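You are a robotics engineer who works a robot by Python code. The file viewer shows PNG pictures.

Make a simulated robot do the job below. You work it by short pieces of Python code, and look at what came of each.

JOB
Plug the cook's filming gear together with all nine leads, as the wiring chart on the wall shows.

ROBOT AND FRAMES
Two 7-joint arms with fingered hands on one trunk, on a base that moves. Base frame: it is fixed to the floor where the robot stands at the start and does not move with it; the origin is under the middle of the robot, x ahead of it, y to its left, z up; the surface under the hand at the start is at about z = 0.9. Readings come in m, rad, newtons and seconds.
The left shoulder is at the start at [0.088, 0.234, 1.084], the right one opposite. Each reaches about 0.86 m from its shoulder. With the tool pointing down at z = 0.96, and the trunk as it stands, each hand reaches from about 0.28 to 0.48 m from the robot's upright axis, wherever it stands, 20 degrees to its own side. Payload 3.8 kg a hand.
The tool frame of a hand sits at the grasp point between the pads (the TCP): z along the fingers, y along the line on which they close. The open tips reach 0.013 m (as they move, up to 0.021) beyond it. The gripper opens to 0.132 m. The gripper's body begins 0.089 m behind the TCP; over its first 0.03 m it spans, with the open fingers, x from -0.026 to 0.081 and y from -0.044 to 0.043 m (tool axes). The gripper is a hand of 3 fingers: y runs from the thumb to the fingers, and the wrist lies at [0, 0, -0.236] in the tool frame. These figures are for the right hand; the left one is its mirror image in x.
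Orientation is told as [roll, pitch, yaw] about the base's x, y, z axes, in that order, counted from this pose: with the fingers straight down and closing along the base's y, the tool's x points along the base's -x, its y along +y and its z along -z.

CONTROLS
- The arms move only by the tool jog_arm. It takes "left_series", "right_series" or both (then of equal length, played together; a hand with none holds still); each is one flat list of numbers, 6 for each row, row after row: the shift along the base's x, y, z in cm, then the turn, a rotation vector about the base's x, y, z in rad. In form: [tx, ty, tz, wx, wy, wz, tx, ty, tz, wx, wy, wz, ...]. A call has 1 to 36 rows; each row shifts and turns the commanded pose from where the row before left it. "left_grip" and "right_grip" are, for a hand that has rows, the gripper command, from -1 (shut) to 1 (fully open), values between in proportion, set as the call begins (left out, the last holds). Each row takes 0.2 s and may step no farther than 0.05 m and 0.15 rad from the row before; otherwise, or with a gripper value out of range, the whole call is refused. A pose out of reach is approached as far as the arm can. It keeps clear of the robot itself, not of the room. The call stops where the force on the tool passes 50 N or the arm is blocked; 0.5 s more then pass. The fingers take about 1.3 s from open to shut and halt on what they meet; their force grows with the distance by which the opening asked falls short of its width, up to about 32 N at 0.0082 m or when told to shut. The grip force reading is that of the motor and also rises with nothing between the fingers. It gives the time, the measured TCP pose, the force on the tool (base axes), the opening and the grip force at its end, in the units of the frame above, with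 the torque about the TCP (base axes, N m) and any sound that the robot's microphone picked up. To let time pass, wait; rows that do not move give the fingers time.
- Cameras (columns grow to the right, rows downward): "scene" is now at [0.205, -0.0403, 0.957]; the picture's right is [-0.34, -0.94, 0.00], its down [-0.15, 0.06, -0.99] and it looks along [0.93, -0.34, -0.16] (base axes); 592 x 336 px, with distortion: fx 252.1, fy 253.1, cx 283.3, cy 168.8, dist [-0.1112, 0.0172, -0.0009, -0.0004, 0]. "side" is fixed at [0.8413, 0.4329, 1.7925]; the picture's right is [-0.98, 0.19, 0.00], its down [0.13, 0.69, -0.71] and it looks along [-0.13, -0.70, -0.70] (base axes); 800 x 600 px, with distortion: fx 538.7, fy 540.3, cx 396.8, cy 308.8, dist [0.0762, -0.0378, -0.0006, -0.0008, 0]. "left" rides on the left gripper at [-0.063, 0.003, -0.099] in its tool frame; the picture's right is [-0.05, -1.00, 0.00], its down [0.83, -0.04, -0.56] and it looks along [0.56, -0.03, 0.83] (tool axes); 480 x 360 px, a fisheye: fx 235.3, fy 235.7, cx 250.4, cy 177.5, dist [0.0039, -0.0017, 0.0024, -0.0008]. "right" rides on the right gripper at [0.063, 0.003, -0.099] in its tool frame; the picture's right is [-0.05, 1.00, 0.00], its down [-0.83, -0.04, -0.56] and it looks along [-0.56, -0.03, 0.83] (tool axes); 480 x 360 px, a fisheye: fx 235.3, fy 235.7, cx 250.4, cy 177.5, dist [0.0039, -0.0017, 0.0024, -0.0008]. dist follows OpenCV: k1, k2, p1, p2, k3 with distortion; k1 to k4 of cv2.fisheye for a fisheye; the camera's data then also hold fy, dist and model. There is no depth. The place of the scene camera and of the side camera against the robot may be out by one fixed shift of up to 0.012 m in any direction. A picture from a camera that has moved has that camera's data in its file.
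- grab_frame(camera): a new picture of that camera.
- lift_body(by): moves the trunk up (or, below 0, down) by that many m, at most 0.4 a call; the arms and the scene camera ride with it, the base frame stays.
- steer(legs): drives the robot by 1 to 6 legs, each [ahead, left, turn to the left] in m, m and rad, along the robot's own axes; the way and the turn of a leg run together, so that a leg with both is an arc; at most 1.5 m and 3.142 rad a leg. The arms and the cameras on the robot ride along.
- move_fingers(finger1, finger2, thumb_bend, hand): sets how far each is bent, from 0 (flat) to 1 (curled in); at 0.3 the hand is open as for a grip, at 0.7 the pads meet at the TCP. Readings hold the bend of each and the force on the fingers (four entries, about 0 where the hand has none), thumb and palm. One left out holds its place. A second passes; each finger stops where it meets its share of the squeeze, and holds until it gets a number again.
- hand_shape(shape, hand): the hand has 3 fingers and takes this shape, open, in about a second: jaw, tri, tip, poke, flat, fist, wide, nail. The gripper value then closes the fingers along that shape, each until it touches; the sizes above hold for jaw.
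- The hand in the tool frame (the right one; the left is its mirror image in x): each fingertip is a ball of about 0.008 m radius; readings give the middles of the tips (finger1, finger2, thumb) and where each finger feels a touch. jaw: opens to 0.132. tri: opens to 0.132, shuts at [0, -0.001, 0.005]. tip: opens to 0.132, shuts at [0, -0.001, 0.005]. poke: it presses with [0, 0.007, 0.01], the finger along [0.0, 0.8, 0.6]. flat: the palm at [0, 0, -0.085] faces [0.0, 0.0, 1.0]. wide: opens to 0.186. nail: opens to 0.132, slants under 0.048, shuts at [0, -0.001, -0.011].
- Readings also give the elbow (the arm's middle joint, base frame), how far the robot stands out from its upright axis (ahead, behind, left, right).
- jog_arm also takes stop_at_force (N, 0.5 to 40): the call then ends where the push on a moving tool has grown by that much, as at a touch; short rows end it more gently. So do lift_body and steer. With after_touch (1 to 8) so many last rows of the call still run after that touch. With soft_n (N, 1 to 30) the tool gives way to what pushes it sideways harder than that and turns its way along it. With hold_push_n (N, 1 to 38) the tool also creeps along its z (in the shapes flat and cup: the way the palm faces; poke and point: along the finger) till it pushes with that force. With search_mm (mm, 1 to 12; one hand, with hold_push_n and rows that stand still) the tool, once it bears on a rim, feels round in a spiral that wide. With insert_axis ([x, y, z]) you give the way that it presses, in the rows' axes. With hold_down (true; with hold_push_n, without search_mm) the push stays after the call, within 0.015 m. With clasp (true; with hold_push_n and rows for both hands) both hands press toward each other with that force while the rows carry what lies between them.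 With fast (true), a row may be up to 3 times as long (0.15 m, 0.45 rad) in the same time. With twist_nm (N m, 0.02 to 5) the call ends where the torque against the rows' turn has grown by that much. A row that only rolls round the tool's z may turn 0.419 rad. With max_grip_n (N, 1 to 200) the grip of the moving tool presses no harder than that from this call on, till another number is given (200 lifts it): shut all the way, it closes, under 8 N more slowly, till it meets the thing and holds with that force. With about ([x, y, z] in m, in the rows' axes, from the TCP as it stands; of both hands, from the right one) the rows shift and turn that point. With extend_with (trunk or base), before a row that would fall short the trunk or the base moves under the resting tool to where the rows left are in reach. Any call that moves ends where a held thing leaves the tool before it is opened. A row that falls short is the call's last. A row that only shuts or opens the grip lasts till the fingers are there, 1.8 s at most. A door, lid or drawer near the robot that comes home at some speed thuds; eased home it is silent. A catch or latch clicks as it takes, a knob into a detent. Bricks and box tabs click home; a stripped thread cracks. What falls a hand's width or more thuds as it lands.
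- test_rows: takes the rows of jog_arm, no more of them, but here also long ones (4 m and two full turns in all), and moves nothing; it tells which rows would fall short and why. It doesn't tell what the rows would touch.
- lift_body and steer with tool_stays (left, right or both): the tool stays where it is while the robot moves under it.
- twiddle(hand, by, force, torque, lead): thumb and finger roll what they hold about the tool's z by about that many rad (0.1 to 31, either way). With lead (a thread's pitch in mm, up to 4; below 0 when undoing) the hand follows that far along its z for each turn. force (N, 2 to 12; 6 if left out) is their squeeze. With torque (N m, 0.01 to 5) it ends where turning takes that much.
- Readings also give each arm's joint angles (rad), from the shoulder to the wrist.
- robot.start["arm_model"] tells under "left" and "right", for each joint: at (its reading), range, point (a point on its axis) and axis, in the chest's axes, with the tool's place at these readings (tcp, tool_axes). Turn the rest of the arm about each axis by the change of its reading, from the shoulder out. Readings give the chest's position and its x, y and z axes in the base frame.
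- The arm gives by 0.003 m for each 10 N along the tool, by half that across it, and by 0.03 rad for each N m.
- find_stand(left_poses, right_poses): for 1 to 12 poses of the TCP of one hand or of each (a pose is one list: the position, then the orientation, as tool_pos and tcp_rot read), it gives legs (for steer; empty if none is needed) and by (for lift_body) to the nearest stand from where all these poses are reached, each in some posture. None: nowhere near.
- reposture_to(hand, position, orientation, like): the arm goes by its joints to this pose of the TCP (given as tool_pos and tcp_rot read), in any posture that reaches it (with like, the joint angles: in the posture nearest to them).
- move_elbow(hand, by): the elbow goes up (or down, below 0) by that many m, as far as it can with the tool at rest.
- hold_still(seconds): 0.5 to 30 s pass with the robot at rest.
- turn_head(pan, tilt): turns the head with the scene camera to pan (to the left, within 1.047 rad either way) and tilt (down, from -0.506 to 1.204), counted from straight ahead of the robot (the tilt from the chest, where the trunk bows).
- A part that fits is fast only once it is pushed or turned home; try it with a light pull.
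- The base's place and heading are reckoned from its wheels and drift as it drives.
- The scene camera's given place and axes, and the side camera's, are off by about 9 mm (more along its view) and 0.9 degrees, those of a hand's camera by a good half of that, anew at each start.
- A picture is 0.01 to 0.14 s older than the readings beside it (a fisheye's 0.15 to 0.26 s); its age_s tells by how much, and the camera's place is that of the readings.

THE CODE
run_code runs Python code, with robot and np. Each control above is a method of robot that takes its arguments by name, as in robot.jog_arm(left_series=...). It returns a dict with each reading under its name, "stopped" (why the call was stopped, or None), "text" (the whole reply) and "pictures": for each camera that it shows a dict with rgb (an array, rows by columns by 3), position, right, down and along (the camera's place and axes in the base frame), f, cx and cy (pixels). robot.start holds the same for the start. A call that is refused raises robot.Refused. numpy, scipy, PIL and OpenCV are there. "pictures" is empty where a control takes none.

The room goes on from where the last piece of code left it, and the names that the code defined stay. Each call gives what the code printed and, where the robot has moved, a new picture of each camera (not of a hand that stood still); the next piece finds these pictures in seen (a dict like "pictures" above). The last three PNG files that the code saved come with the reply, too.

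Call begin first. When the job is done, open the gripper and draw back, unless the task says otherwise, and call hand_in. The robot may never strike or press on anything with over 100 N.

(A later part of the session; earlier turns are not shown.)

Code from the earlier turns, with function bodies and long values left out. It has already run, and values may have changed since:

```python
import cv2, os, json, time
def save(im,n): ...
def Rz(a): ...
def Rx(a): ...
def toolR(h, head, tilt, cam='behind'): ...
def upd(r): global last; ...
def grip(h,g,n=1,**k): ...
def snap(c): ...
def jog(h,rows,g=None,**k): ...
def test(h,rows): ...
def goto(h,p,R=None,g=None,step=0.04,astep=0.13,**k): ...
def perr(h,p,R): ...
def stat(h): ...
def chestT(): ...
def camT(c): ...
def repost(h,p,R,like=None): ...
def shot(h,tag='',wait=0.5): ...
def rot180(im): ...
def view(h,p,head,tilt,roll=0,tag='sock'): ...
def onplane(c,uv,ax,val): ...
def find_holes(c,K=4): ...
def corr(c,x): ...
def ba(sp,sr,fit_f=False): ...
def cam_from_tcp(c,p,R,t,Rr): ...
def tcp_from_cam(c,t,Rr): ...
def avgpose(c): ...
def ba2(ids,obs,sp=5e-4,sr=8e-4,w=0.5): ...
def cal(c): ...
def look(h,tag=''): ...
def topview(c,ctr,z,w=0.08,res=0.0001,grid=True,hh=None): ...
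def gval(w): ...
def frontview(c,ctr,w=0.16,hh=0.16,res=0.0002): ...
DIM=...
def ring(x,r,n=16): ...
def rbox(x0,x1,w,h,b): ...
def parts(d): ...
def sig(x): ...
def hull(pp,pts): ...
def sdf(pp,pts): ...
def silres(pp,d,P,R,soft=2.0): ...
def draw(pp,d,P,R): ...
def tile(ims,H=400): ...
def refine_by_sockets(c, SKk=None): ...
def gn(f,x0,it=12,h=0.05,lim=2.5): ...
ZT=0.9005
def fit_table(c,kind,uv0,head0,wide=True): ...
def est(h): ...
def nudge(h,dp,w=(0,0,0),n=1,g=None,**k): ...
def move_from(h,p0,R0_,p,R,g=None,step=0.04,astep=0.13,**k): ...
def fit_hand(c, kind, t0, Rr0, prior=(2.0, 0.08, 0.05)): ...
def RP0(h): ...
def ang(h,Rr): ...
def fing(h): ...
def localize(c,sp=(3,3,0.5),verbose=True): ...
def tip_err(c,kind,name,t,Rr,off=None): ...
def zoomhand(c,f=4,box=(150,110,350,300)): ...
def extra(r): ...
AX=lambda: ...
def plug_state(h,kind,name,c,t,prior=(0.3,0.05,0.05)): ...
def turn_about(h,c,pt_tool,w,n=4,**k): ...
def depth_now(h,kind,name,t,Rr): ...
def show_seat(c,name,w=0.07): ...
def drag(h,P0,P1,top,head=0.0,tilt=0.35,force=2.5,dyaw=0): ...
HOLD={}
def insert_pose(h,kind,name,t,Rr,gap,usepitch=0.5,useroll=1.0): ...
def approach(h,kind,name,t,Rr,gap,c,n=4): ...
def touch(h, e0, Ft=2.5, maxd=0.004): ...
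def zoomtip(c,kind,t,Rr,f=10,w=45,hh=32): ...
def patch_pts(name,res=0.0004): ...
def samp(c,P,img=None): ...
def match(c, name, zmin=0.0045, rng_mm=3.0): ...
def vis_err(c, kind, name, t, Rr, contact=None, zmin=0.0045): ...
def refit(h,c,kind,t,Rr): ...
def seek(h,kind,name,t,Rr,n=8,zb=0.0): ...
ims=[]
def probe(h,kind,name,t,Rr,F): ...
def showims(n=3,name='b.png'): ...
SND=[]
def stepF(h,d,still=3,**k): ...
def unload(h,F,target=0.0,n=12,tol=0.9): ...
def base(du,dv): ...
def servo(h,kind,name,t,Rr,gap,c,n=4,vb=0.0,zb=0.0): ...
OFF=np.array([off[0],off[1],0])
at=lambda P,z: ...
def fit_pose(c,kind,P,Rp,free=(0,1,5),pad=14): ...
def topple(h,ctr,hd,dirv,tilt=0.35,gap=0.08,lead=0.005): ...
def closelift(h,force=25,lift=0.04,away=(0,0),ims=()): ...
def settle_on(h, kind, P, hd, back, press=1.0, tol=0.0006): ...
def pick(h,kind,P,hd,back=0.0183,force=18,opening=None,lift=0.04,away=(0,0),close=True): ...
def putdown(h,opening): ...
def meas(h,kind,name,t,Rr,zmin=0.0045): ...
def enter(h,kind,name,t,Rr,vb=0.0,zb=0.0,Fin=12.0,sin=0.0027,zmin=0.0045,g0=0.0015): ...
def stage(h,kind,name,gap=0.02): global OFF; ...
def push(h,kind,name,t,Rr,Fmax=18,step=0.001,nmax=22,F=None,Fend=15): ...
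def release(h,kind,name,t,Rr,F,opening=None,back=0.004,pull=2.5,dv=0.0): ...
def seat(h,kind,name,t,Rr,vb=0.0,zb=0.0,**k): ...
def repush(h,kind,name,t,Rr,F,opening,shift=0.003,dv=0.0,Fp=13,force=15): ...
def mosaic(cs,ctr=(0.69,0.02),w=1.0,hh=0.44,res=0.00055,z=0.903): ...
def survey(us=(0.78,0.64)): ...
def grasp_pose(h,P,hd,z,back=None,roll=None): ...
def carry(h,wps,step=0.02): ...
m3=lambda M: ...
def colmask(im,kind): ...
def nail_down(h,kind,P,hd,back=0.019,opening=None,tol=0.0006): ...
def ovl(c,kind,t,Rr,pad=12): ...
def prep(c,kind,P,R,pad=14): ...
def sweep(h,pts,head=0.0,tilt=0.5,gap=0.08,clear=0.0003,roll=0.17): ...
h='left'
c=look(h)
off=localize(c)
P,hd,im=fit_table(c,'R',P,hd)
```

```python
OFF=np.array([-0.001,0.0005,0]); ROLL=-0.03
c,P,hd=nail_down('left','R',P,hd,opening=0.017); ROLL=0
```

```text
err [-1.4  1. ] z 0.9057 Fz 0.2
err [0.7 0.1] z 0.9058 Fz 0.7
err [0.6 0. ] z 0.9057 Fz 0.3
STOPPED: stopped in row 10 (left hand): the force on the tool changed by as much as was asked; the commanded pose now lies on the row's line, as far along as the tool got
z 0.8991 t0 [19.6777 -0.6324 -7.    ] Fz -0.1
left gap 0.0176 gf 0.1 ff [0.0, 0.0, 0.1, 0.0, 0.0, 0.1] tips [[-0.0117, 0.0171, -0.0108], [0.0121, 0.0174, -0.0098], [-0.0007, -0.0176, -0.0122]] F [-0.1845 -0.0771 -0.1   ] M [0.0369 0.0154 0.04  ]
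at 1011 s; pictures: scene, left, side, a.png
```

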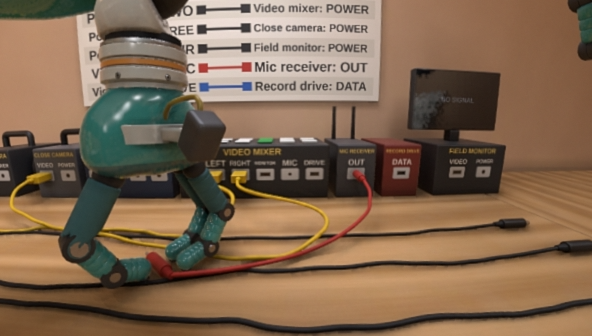

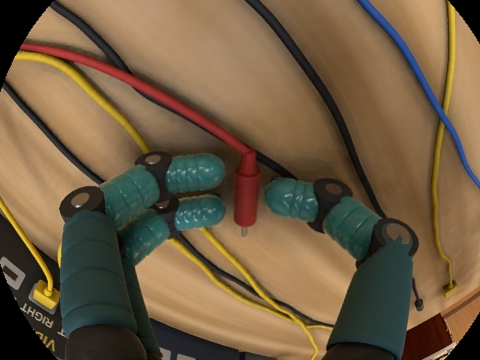

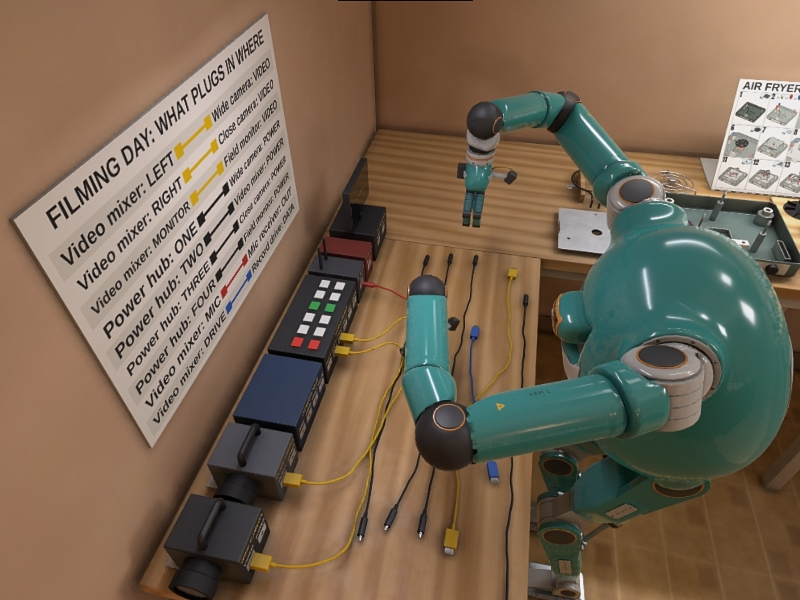

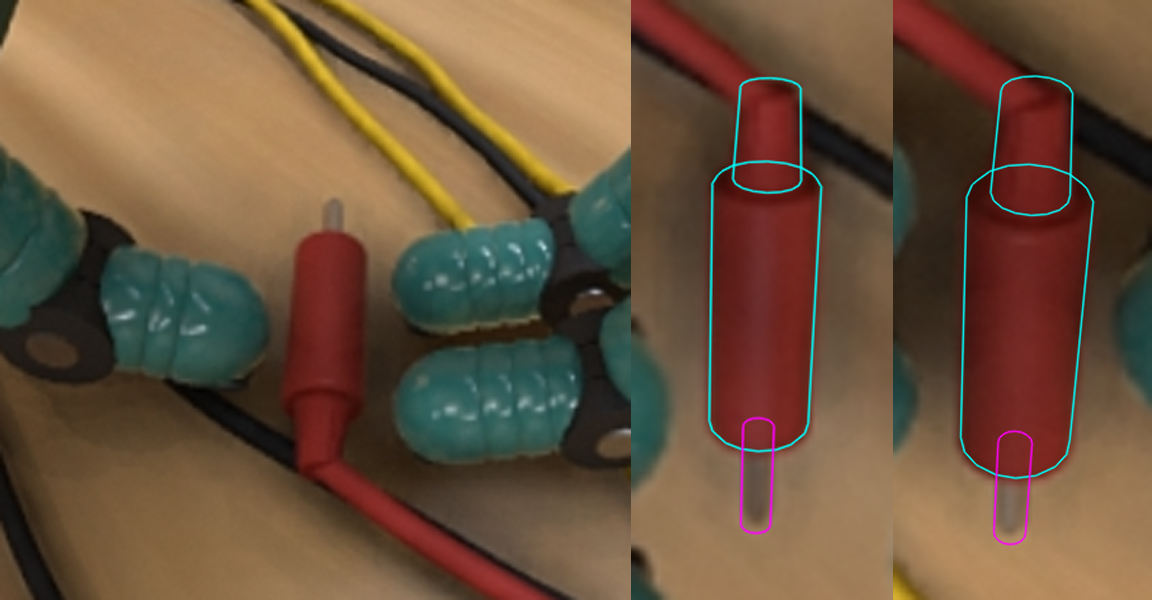

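```python
def nail_close(h,kind,force=18,lift=0.03,push=3):
    H=HOLD[h]; ser=h+'_series'
    r=upd(robot.jog_arm(**{ser:[0]*18},hold_push_n=push)); c=look(h); print('z press %.4f'%c['tcp'][2])
    r=upd(robot.jog_arm(**{ser:[0]*24,h+'_grip':-1},max_grip_n=5,hold_push_n=push)); c=look(h); print('z closed %.4f'%c['tcp'][2]); fing(h)
    tz=c['tcp'][2]-(ZT+DIM[kind]['H']/2)
    grip(h,-1,n=2,max_grip_n=force)
    nudge(h,[0,0,lift],n=4); fing(h)
    c=look(h); t0=H['t0'].copy(); t0[2]=tz
    tf,Rf,im2=fit_hand(c,kind,t0,RP0(h),prior=(3,0.1,0.05)); print('tz %.1f'%(tz*1000),'free fit',tf*1000,ang(h,Rf))
    t,Rr=t0,RP0(h)
    for i in range(3): t,Rr=refit(h,c,kind,t,Rr)
    print('fixed fit',t*1000,ang(h,Rr)); H['t']=t; H['Rr']=Rr
    save(tile([zoomhand(c),ovl(c,kind,t,Rr),ovl(c,kind,tf,Rf)],700),'a.png'); return c
c=nail_close('left','R')
```

```text
z press 0.8981
z closed 0.8992
left gap 0.0055 gf 4.9 ff [2.3, 2.0, 0.0, 0.0, 4.4, 0.0] tips [[-0.0118, 0.0103, -0.0117], [0.0125, 0.0083, -0.0102], [-0.0005, -0.0149, -0.0119]] F [-0.2096  1.5382  3.5   ] M [ 0.0592  0.0139 -0.01  ]
left gap 0.0028 gf 17.7 ff [7.9, 8.9, 0.1, 0.0, 17.9, 0.0] tips [[-0.0124, 0.009, -0.0112], [0.0115, 0.0065, -0.0104], [0.0, -0.0143, -0.0112]] F [ 0.6693 -0.0453 -0.7   ] M [-0.0339  0.0292  0.    ]
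tz -6.9 free fit [19.2481 -4.4893 -7.6076] [-0.0009 -0.0187  0.1018]
fixed fit [19.7419 -4.5385 -6.9419] [0.     0.     0.1006]
at 1017 s; pictures: scene, left, side, a.png
```

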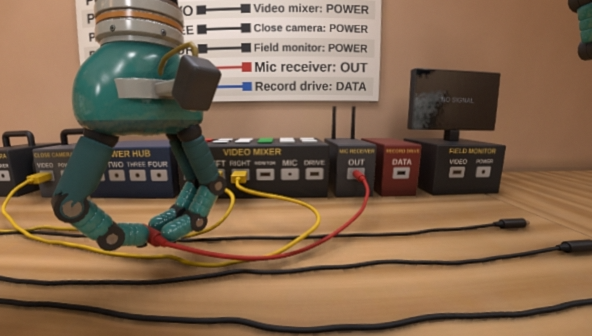

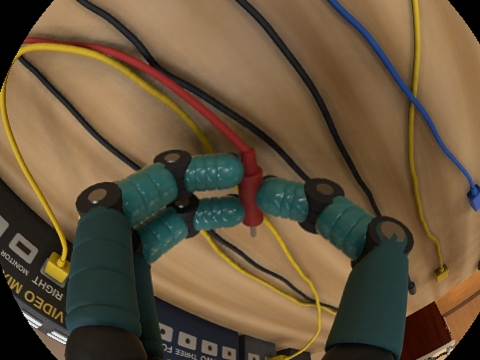

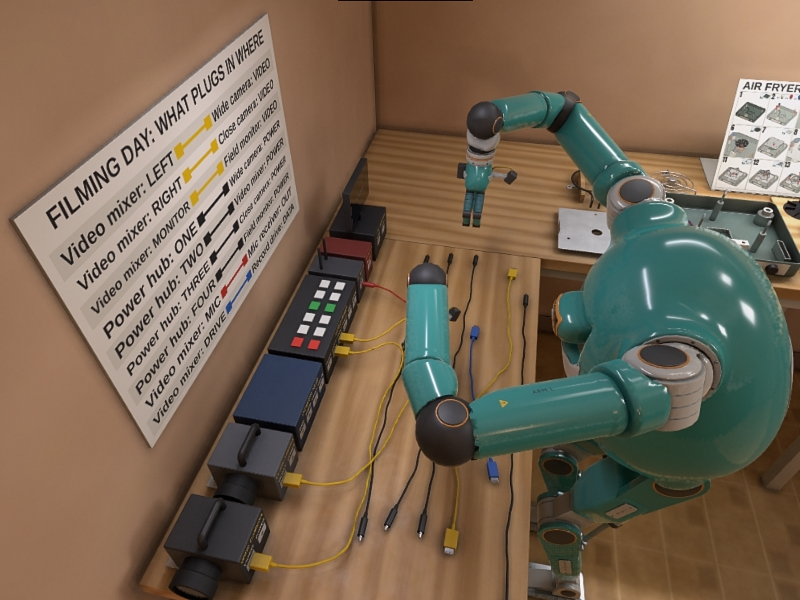

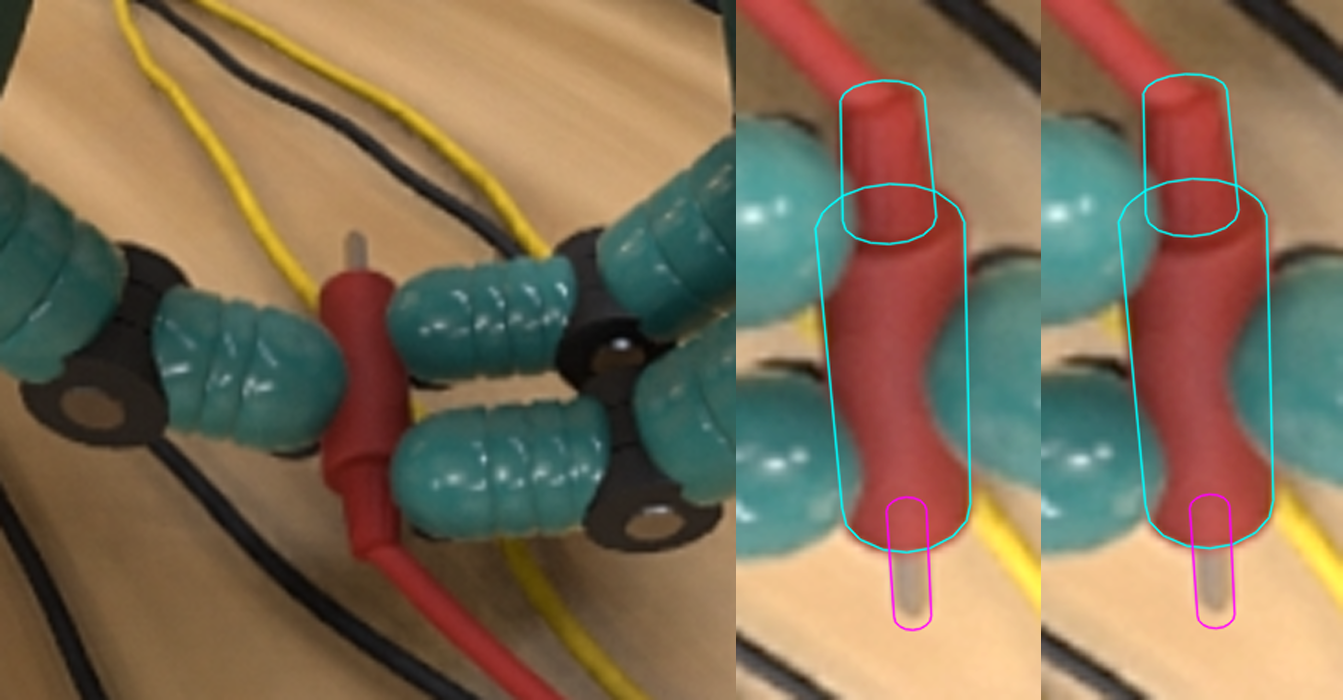

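```python
h='left'; nudge(h,[0,0,0.02],n=3); c=look(h); fing(h)
sc=snap('scene')['rgb']; save(cv2.resize(sc[170:310,40:340],None,fx=4,fy=4,interpolation=cv2.INTER_CUBIC),'b.png'); save(zoomhand(c),'a.png')
```

```text
left gap 0.0028 gf 17.6 ff [8.0, 8.9, 0.0, 0.0, 17.6, 0.0] tips [[-0.0124, 0.009, -0.0112], [0.0115, 0.0065, -0.0104], [0.0, -0.0143, -0.0112]] F [ 0.2314 -0.5536  0.3   ] M [0.0277 0.0116 0.02  ]
at 1019 s; pictures: scene, left, side, b.png, a.png
```

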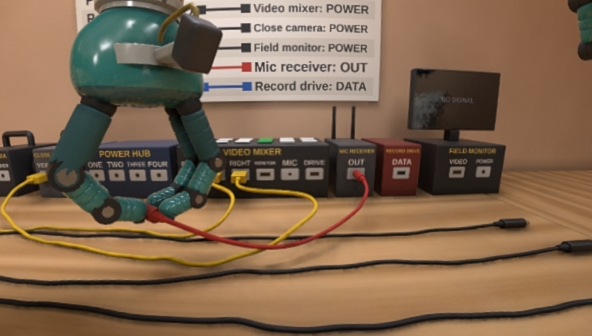

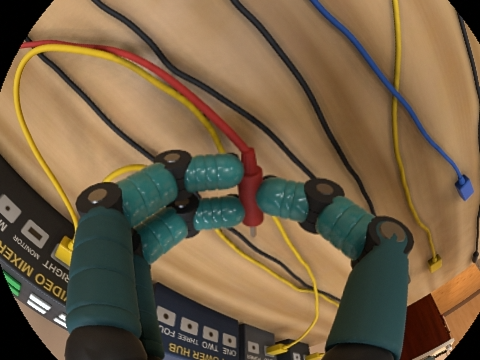

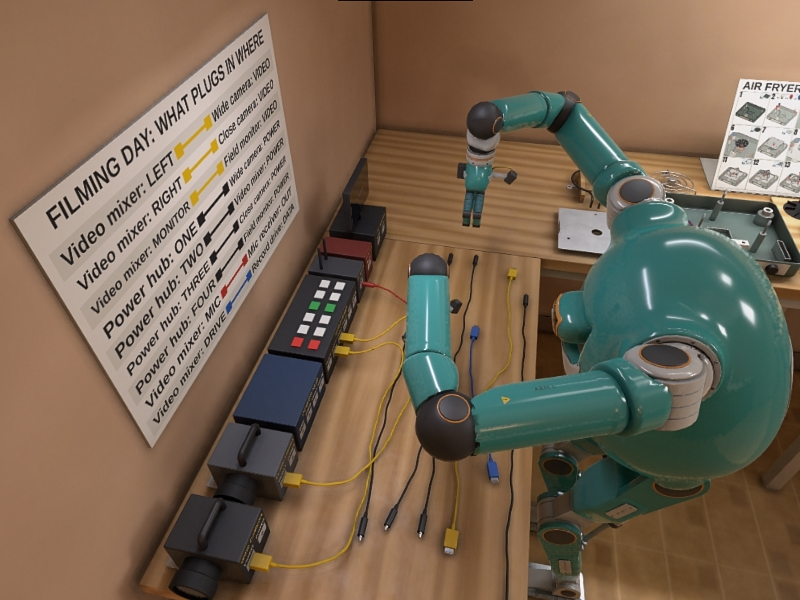

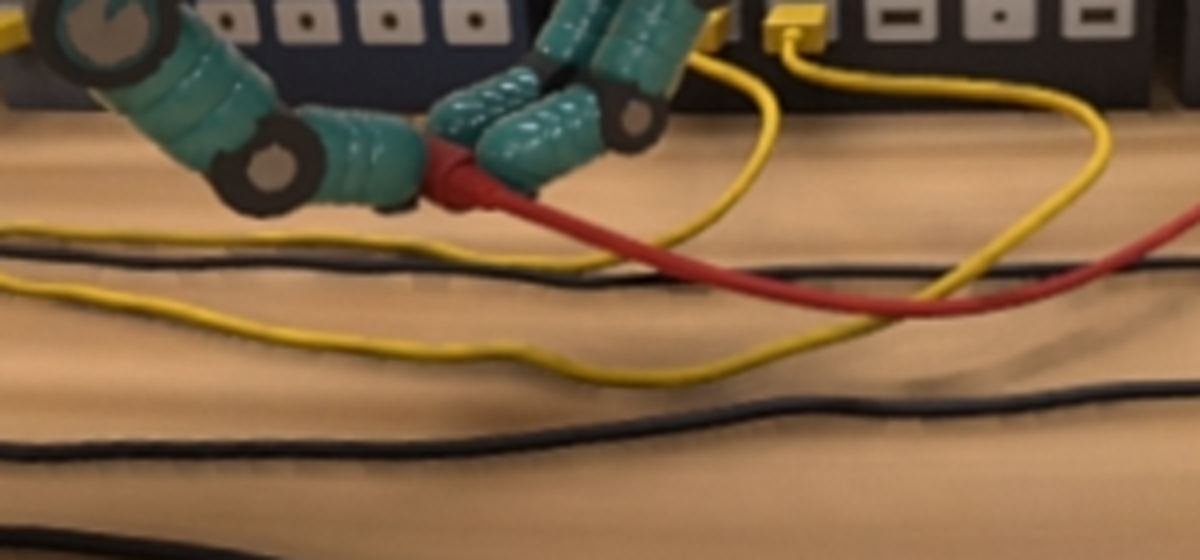

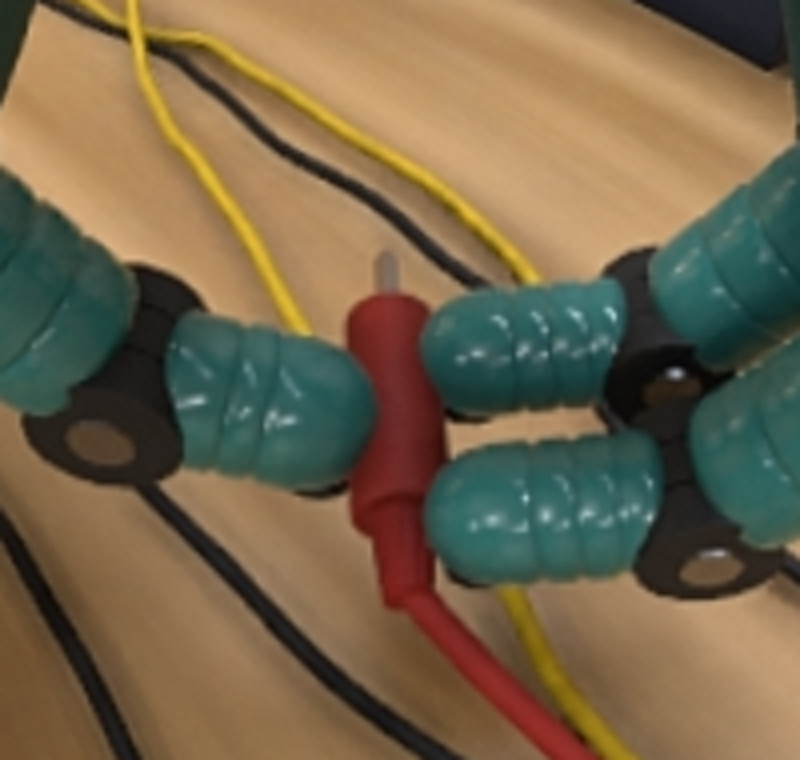

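```python
h='left'; H=HOLD[h]
carry(h,[(0.74,-0.01,0.96,0.6),(0.79,-0.06,0.965,0.25),(0.825,-0.087,0.955,0.0)]); fing(h)
t,Rr=stage(h,'R','MMIC')
c,t2,Rr2,e0,s,q=meas(h,'R','MMIC',t,Rr); print(e0*1000,s*1000,q)
tf,Rf,_=fit_hand(c,'R',t,Rr,prior=(3,0.1,0.05)); print('free',tf*1000,ang(h,Rf))
save(tile([zoomhand(c),ovl(c,'R',t,Rr),zoomtip(c,'R',t,Rr,5)],600),'a.png'); fing(h)
```

```text
left p [ 0.8254 -0.0856  0.9558] z-axis [ 0.001 -0.004 -1.   ] x-axis [ 1.     -0.0026  0.001 ] F [-0.5619  0.307  -0.1   ] gap 0.0027 q [1.848, 0.483, -1.199, 1.166, 1.559, -1.651, -0.499]
left gap 0.0027 gf 18.5 ff [8.0, 8.9, 0.0, 0.0, 17.6, 0.1] tips [[-0.0124, 0.009, -0.0112], [0.0115, 0.0065, -0.0104], [0.0, -0.0143, -0.0112]] F [-0.5619  0.307  -0.1   ] M [ 0.0131 -0.0054  0.    ]
seen ['MP', 'DATA', 'MMIC', 'MD'] off [-1.2352  0.7416 -0.4371] rot [-0.7952  0.1544 -0.5785] res 0.17487225567805353
inhand [19.7939 -4.3913 -6.9419] [0.     0.     0.0913]
servo err [-21.35  -0.28   0.19] q 0.99
servo err [-5.25 -0.13 -0.25] q 0.98
[-5.3338  0.2708 -0.2574] -5.681221761457651 0.9788969159126282
free [18.2535 -4.2512 -8.5463] [0.     0.0004 0.0929]
left gap 0.0027 gf 18.2 ff [8.1, 8.8, 0.0, 0.1, 17.5, 0.0] tips [[-0.0124, 0.009, -0.0112], [0.0115, 0.0065, -0.0104], [0.0, -0.0143, -0.0112]] F [-0.1074 -0.2617 -1.5   ] M [0.0238 0.0208 0.01  ]
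at 1025 s; pictures: scene, left, side, a.png
```

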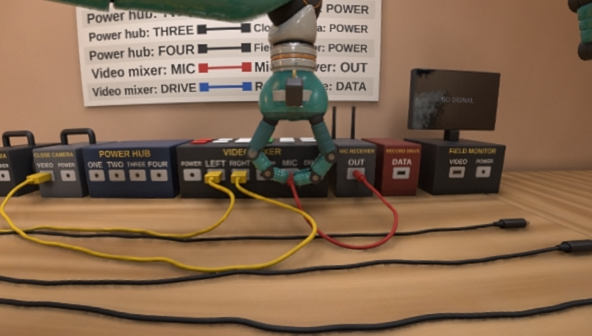

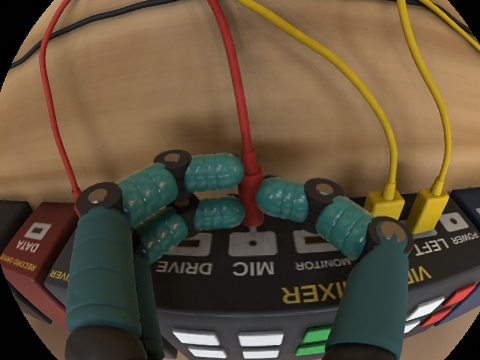

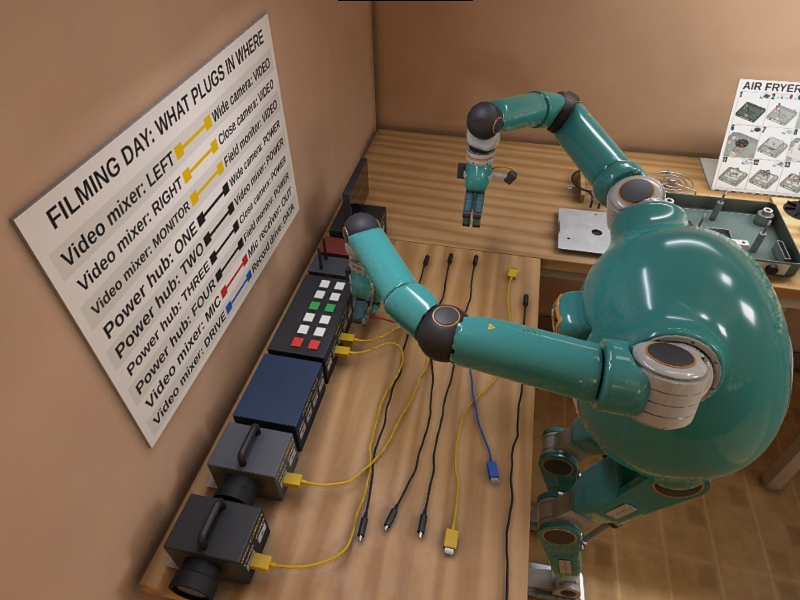

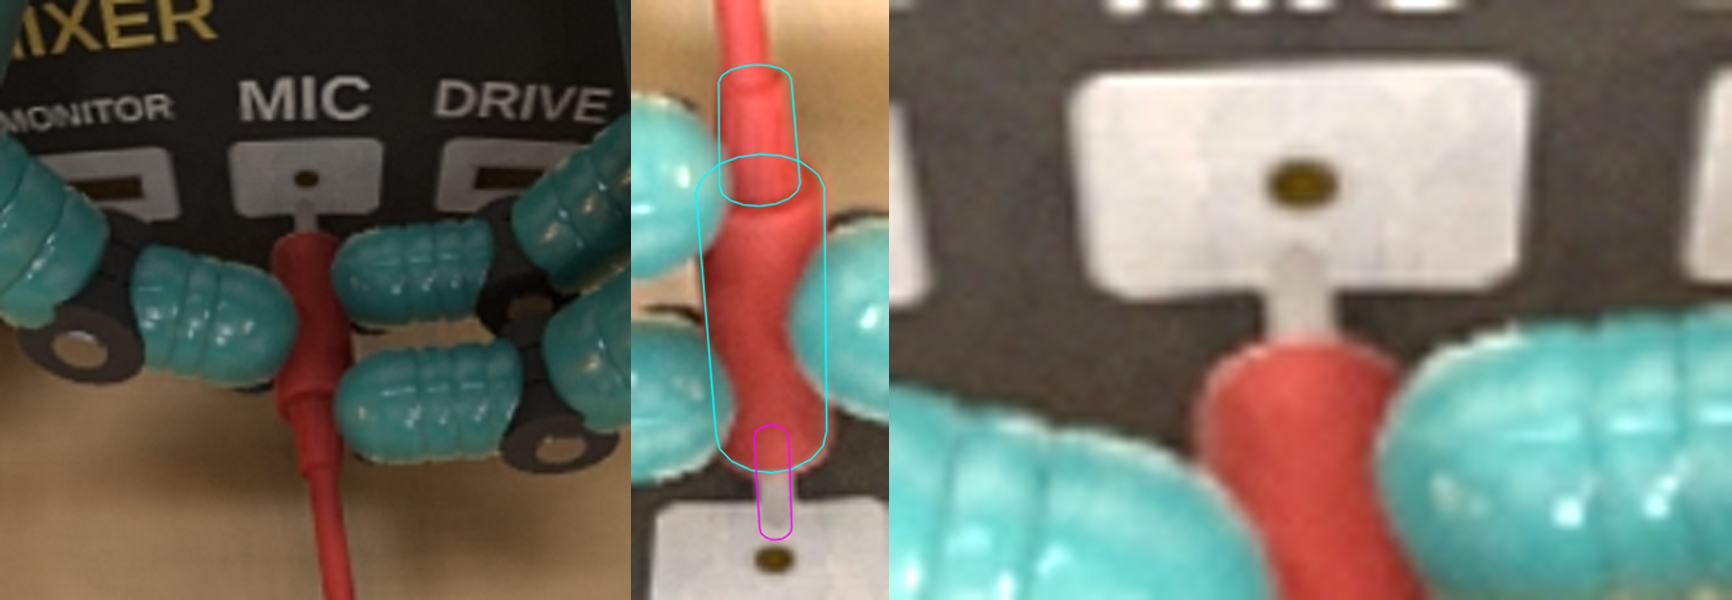

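```python
ims.clear(); SND.clear(); ok,F=enter(h,'R','MMIC',t,Rr,vb=0.0,zb=0.0003,Fin=6.0,sin=0.004); print(ok); ims[:]=ims[-8:]; showims(4)
```

```text
free F [ 0.1  0.3 -0.1] e [-5.3  0.2 -0.3] s -5.6 q 0.98 slip [-0.   0.1] yaw 0.09
free F [ 0.4  0.4 -0.3] e [-1.5 -0.8  0.9] s -0.3 q 0.97 slip [0.1 0.1] yaw 0.09
free F [0.4 0.1 0. ] e [-1.3  0.5 -0.1] s -1.4 q 0.96 slip [0.2 0. ] yaw 0.09
free F [-0.1 -0.2 -0.2] e [-1.3  0.4 -0.1] s -1.4 q 0.97 slip [0.2 0. ] yaw 0.09
free F [-0.1  0.1 -0.4] e [-0.9  0.2 -0.7] s -1.8 q 0.97 slip [0.2 0.1] yaw 0.09
free F [ 0.2  0.4 -0.1] e [-0.3  0.5  0.7] s 0.7 q 0.97 slip [-0. -0.] yaw 0.09
cont F [-0.  -0.  -0.1] e [ 0.4 -0.8  1. ] s 1.6 q 0.96 slip [0.  0.1] yaw 0.09
cont F [ 0.1  0.2 -0.4] e [ 2.2 -0.4  0.3] s 2.6 q 0.96 slip [-0.  -0.1] yaw 0.09
cont F [-0.6  0.1 -0. ] e [1.9 0.3 0.4] s 2.3 q 0.96 slip [-0.   0.1] yaw 0.09
cont F [-0.1 -0.4 -0.1] e [ 2.1 -0.2  0.7] s 2.9 q 0.96 slip [-0.2  0.3] yaw 0.08
cont F [-0.2 -0.4 -0.2] e [ 2.2 -0.3  0.6] s 2.9 q 0.96 slip [-0.2  0.4] yaw 0.07
cont F [-2.3  0.7  0.7] e [ 3.3 -0.1  0.1] s 3.5 q 0.96 slip [-0.1 -0.2] yaw 0.10
cont F [-2.3  0.6  0.5] e [ 3.4 -0.2  0.1] s 3.5 q 0.96 slip [-0.1 -0.1] yaw 0.10
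cont F [-3.9  2.  -0.1] e [ 4.5 -0.3 -0.1] s 4.4 q 0.96 slip [-0.2 -0.3] yaw 0.11
True
at 1042 s; pictures: scene, left, side, b.png
```

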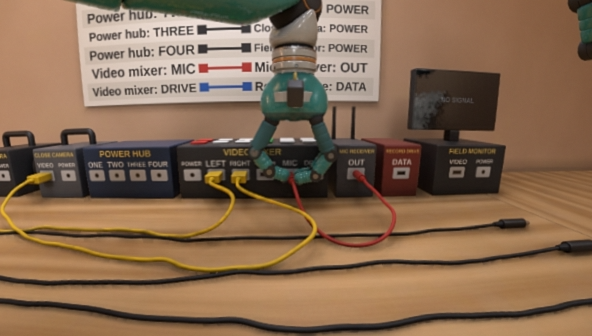

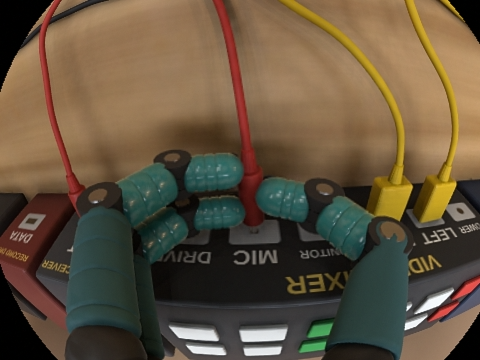

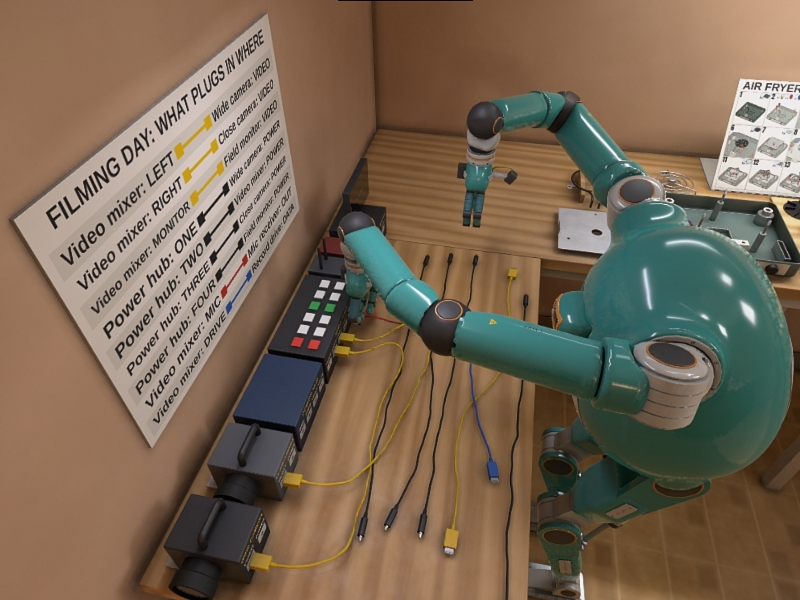

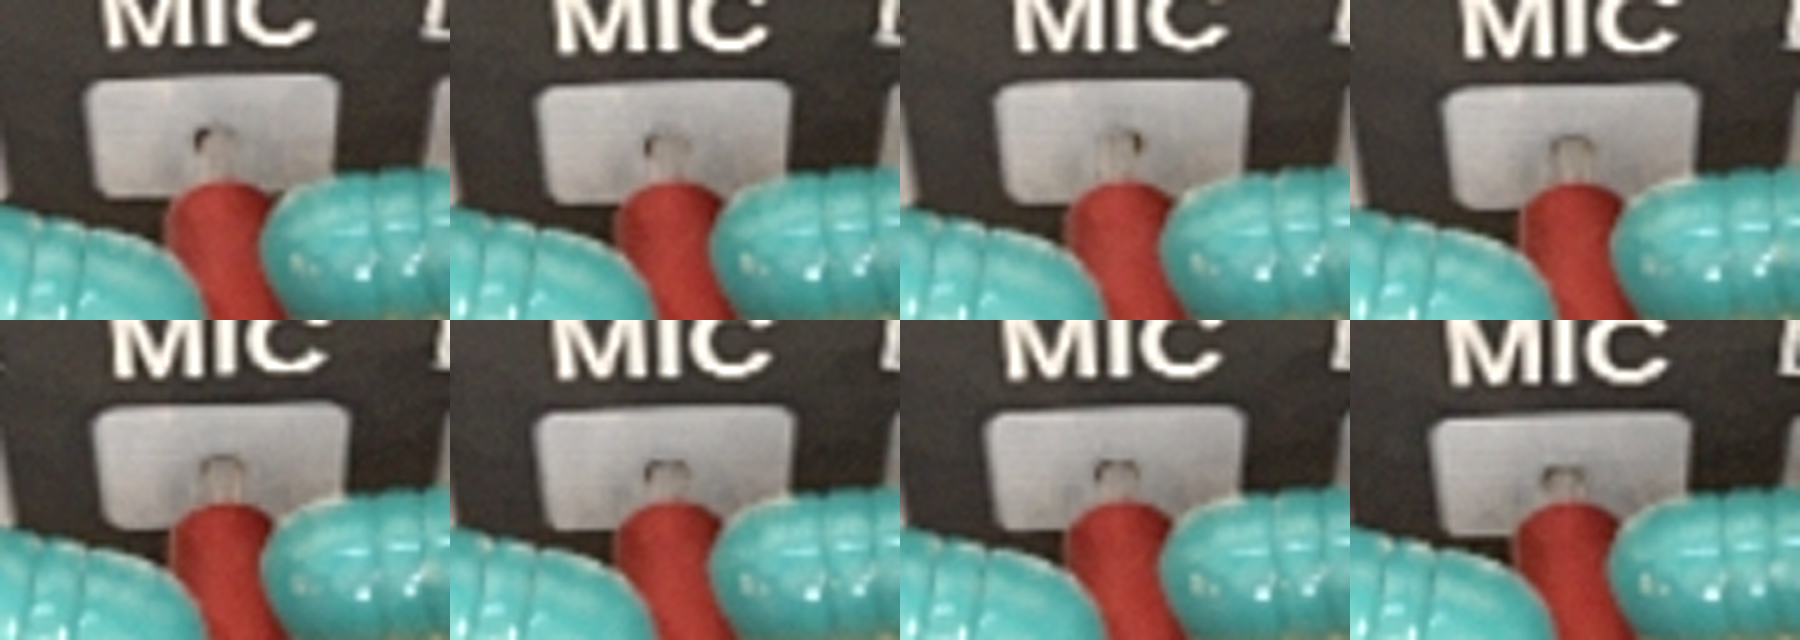

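```python
F=push(h,'R','MMIC',t,Rr,F=F,Fmax=16,Fend=11,nmax=24)
c,t2,Rr2,e0,s,q=meas(h,'R','MMIC',t,Rr,0.0085); print('after push e',e0*1000,'s',s*1000,q,(t2-t)*1000); save(tile([zoomhand(c),ovl(c,'R',t2,Rr2)],700),'a.png'); fing(h)
```

```text
tip [ 5.6 -0.3  1.2] F [-2.6  1.1 -0.4] M [-0.04  0.01  0.02] ff [8.1, 8.6] 18.2
tip [7.7 0.7 0.8] F [-2.9  1.2 -0.2] M [ 0.01 -0.04  0.  ] ff [8.3, 8.8] 18.2
tip [ 8.   0.3 -0.2] F [-4.1  2.   0.3] M [-0.01 -0.04  0.03] ff [8.5, 9.0] 18.9
tip [ 8.4  0.2 -0.4] F [-4.4  0.9  0.4] M [-0.02 -0.04  0.03] ff [8.6, 8.9] 18.7
tip [8.5 0.1 1.3] F [-6.8  1.2  0.4] M [ 0.   -0.05  0.07] ff [8.8, 8.9] 19.0
tip [9.  0.1 1.7] F [-7.7  1.6 -1.1] M [-0.02 -0.06  0.07] ff [8.8, 8.6] 19.2
tip [ 9.6 -0.1 -0.4] F [-9.9  1.7  0.1] M [-0.   -0.08  0.04] ff [9.6, 8.6] 19.6
tip [ 9.9  0.2 -0.4] F [-10.4   1.1   0.2] M [-0.02 -0.12  0.04] ff [9.8, 9.0] 19.4
tip [10.1 -0.2 -0.3] F [-10.9   1.6  -0.7] M [ 0.   -0.05  0.09] ff [9.7, 8.9] 19.9
tip [11.6  0.7  1.4] F [-9.5  0.6 -0.3] M [-0.02 -0.05  0.03] ff [9.7, 9.3] 19.4
    ['heard: snap']
tip [13.7 -0.2 -0.5] F [-9.1  1.1  0.2] M [-0.02 -0.04  0.07] ff [10.1, 8.7] 19.8
tip [14.2  2.   0.3] F [-9.1  1.7 -0.3] M [ 0.   -0.06  0.05] ff [9.9, 8.5] 20.1
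tip [14.6  2.1  0.2] F [-12.4   1.7  -1.3] M [-0.03 -0.08  0.09] ff [9.9, 8.8] 20.0
after push e [13.3254 -0.5486  0.6112] s 13.97977907002768 0.9431158900260925 [-1.2747  0.1014  0.    ]
left gap 0.0021 gf 18.2 ff [10.0, 8.8, 0.0, 0.0, 20.0, 0.0] tips [[-0.0132, 0.0074, -0.0102], [0.0115, 0.0065, -0.0104], [0.0, -0.0143, -0.0112]] F [-12.6242   0.9001  -1.8   ] M [-0.0438 -0.0508  0.05  ]
at 1052 s; pictures: scene, left, side, a.png
```

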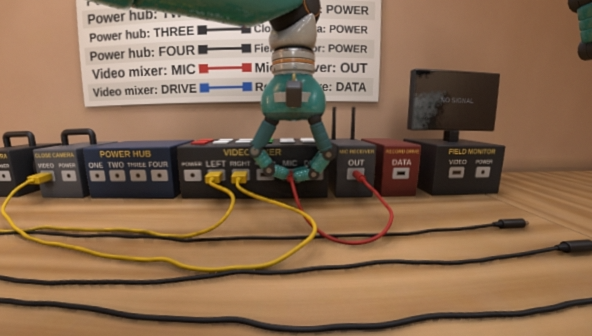

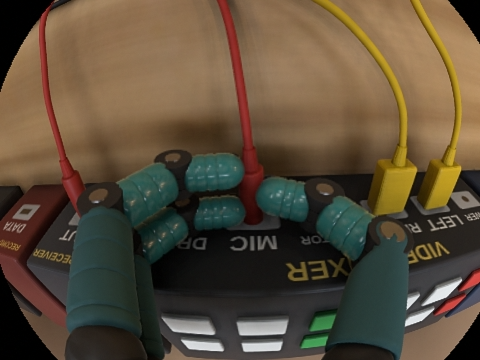

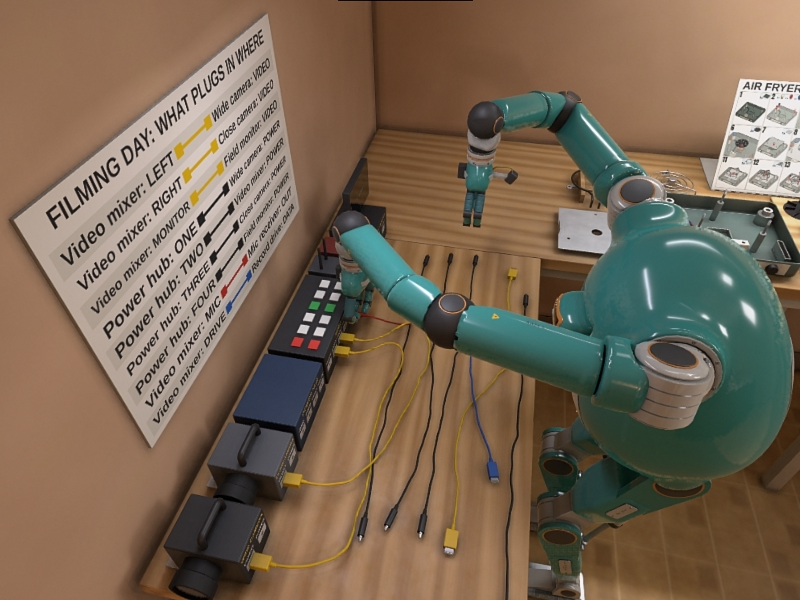

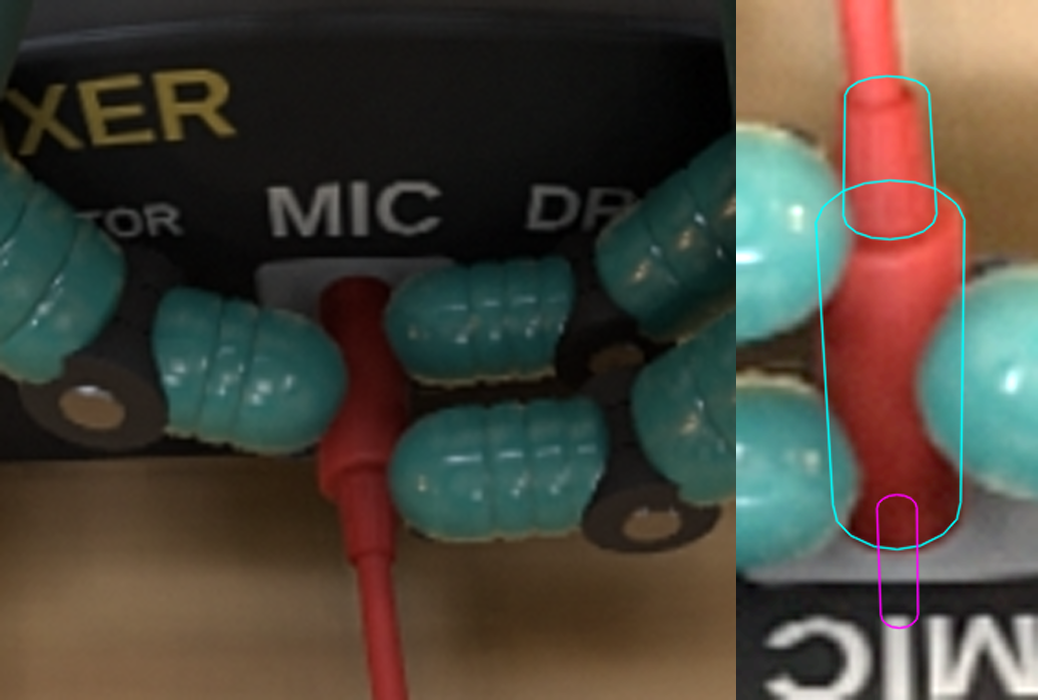

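```python
im=release(h,'R','MMIC',t2,Rr2,F,opening=0.025)
goto(h,[0.68,0.12,1.04],toolR(h,0,0.0)); 
for hh in ('left','right'): upd(robot.hand_shape(shape='jaw',hand=hh))
goto('right',[0.615,-0.13,1.0],toolR('right',-1.57,0),g=gval(0.06)); goto('right',[0.615,-0.13,0.95],step=0.02); cr=look('right')
goto('left',[0.545,0.21,1.0],toolR('left',1.83,0),g=gval(0.06)); goto('left',[0.545,0.21,0.95],step=0.02); cl=look('left'); stat('left'); stat('right')
save(tile([im,topview(cr,[0.615,-0.12],ZT+0.009,w=0.08),topview(cl,[0.542,0.21],ZT+0.009,w=0.08)],700),'a.png')
save(tile([zoomhand(cr),zoomhand(cl)],700),'b.png')
```

```text
unloaded F [ 2.4 -0.4 -0.6]
pulled: s 14.0
unloaded F [ 0.2  1.4 -0.2]
left gap 0.0251 gf 0.2 ff [0.1, 0.0, 0.0, 0.1, 0.1, 0.0] tips [[-0.0114, 0.0196, -0.0097], [0.012, 0.0208, -0.0109], [-0.0003, -0.0214, -0.0119]] F [-0.7079  0.1376  1.    ] M [-0.0131  0.0054  0.    ]
released: e [13.3  0.   0.2] s 13.6 q 0.96
left p [0.5516 0.2107 0.9922] z-axis [-0.0082 -0.0047 -1.    ] x-axis [-0.2004  0.9797 -0.003 ] F [ 0.478 -0.884  0.3  ] gap 0.0595 q [0.808, 1.361, 0.0, 2.513, 1.883, -1.983, 1.504]
right p [ 0.6148 -0.1304  0.9485] z-axis [-0.001  0.    -1.   ] x-axis [0.0002 1.     0.    ] F [ 0.0923  0.0386 -0.8   ] gap 0.06 q [1.805, 0.859, -1.234, 2.192, 1.674, -1.564, 1.724]
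at 1078 s; pictures: scene, right, left, side, b.png
```

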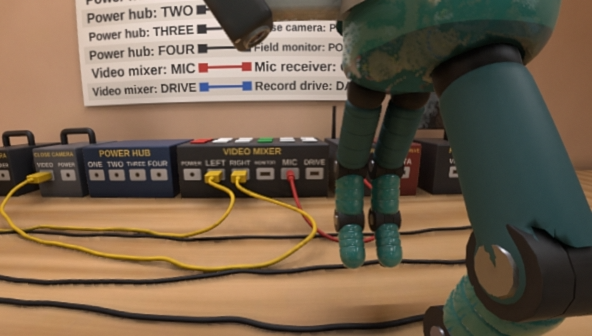

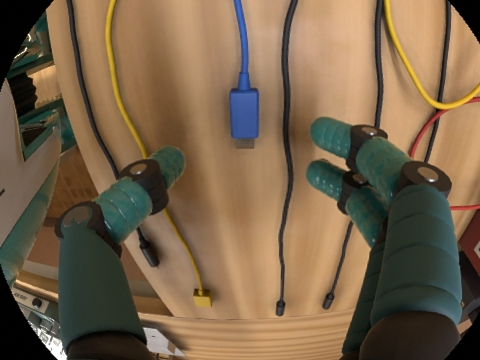

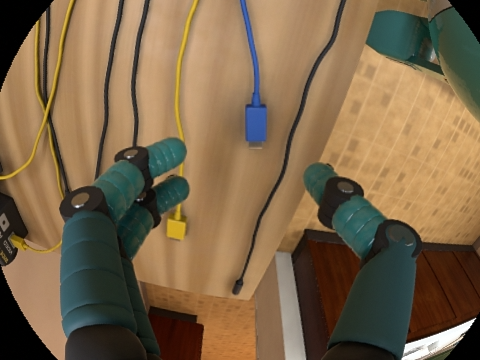

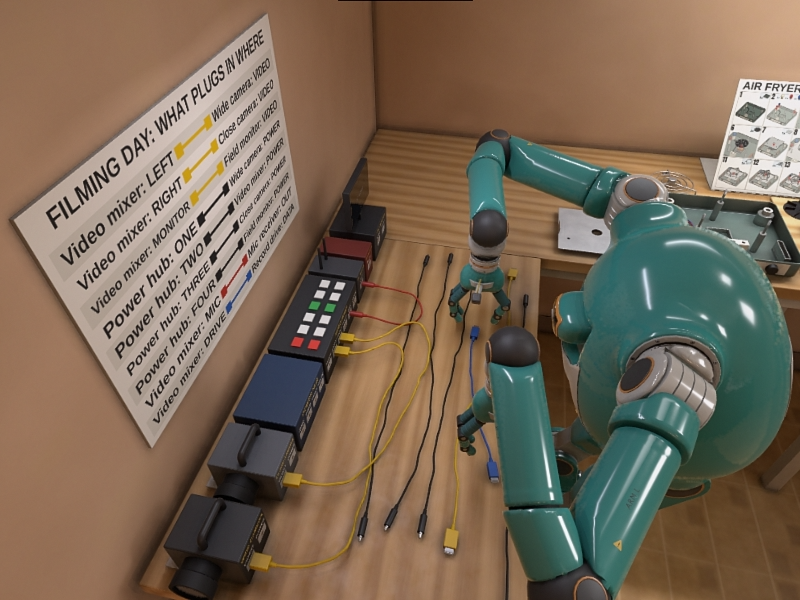

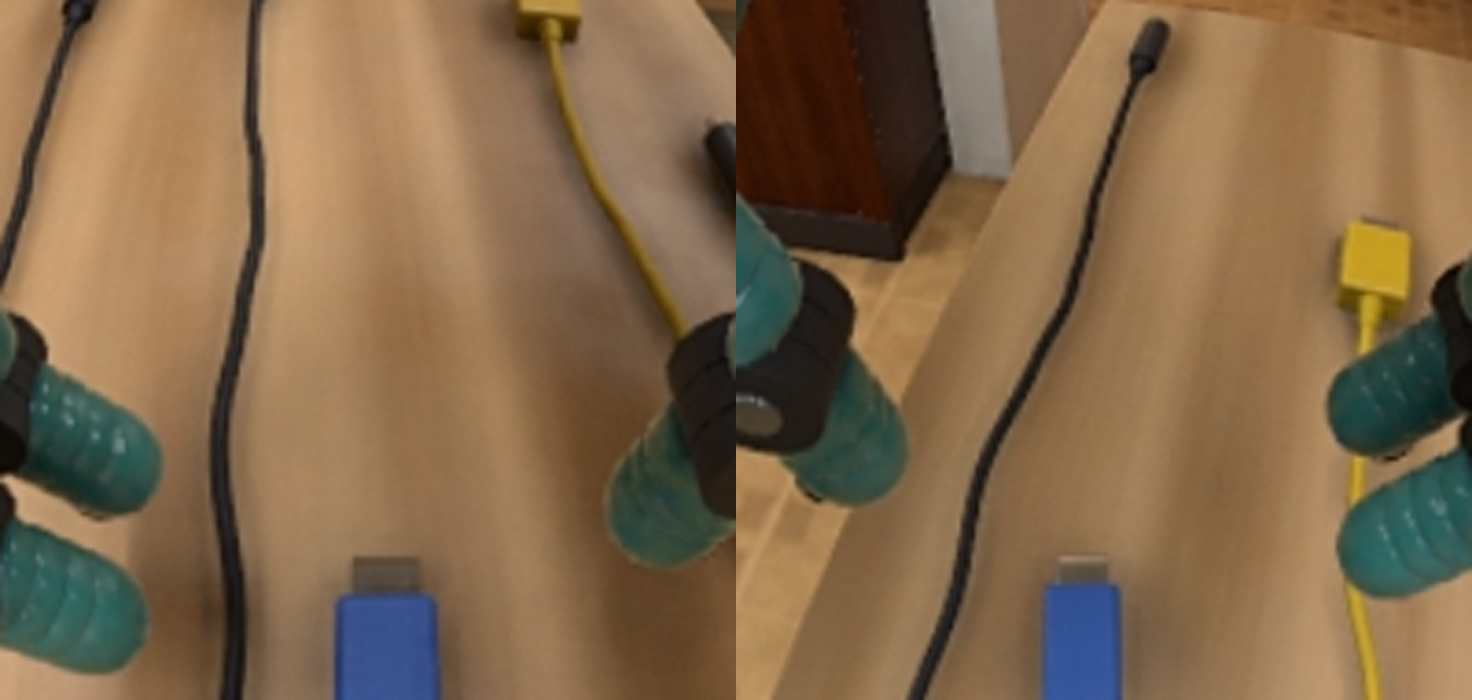

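```python
save(tile([im,topview(cr,[0.615,-0.12],ZT+0.009,w=0.08),topview(cl,[0.542,0.21],ZT+0.009,w=0.08)],600),'c.png')
goto('right',[0.66,-0.13,1.0]); goto('left',[0.63,0.23,1.02])
base(-0.10,-0.03)
goto('left',[0.545,0.21,1.0],toolR('left',1.83,0)); goto('left',[0.545,0.21,0.95],step=0.02); cl=look('left'); stat('left')
goto('right',[0.615,-0.13,1.0],toolR('right',-1.57,0)); goto('right',[0.615,-0.125,0.945],step=0.02); cr2=look('right'); stat('right')
```

```text
base None [ 0.1713 -0.1041  0.    ] -0.4
left p [0.5461 0.2085 0.9476] z-axis [ 0.0013 -0.0048 -1.    ] x-axis [-0.2549  0.9669 -0.005 ] F [ 0.5536  0.2314 -0.2   ] gap 0.0595 q [0.967, 1.501, -0.494, 2.215, 1.649, -1.684, 1.218]
right p [ 0.6166 -0.1256  0.9456] z-axis [-0.001  0.001 -1.   ] x-axis [-0.0038  1.      0.001 ] F [ 1.1087 -0.8371  0.3   ] gap 0.06 q [1.798, 0.717, -1.253, 1.763, 1.627, -1.587, 1.428]
at 1087 s; pictures: scene, right, left, side, c.png
```

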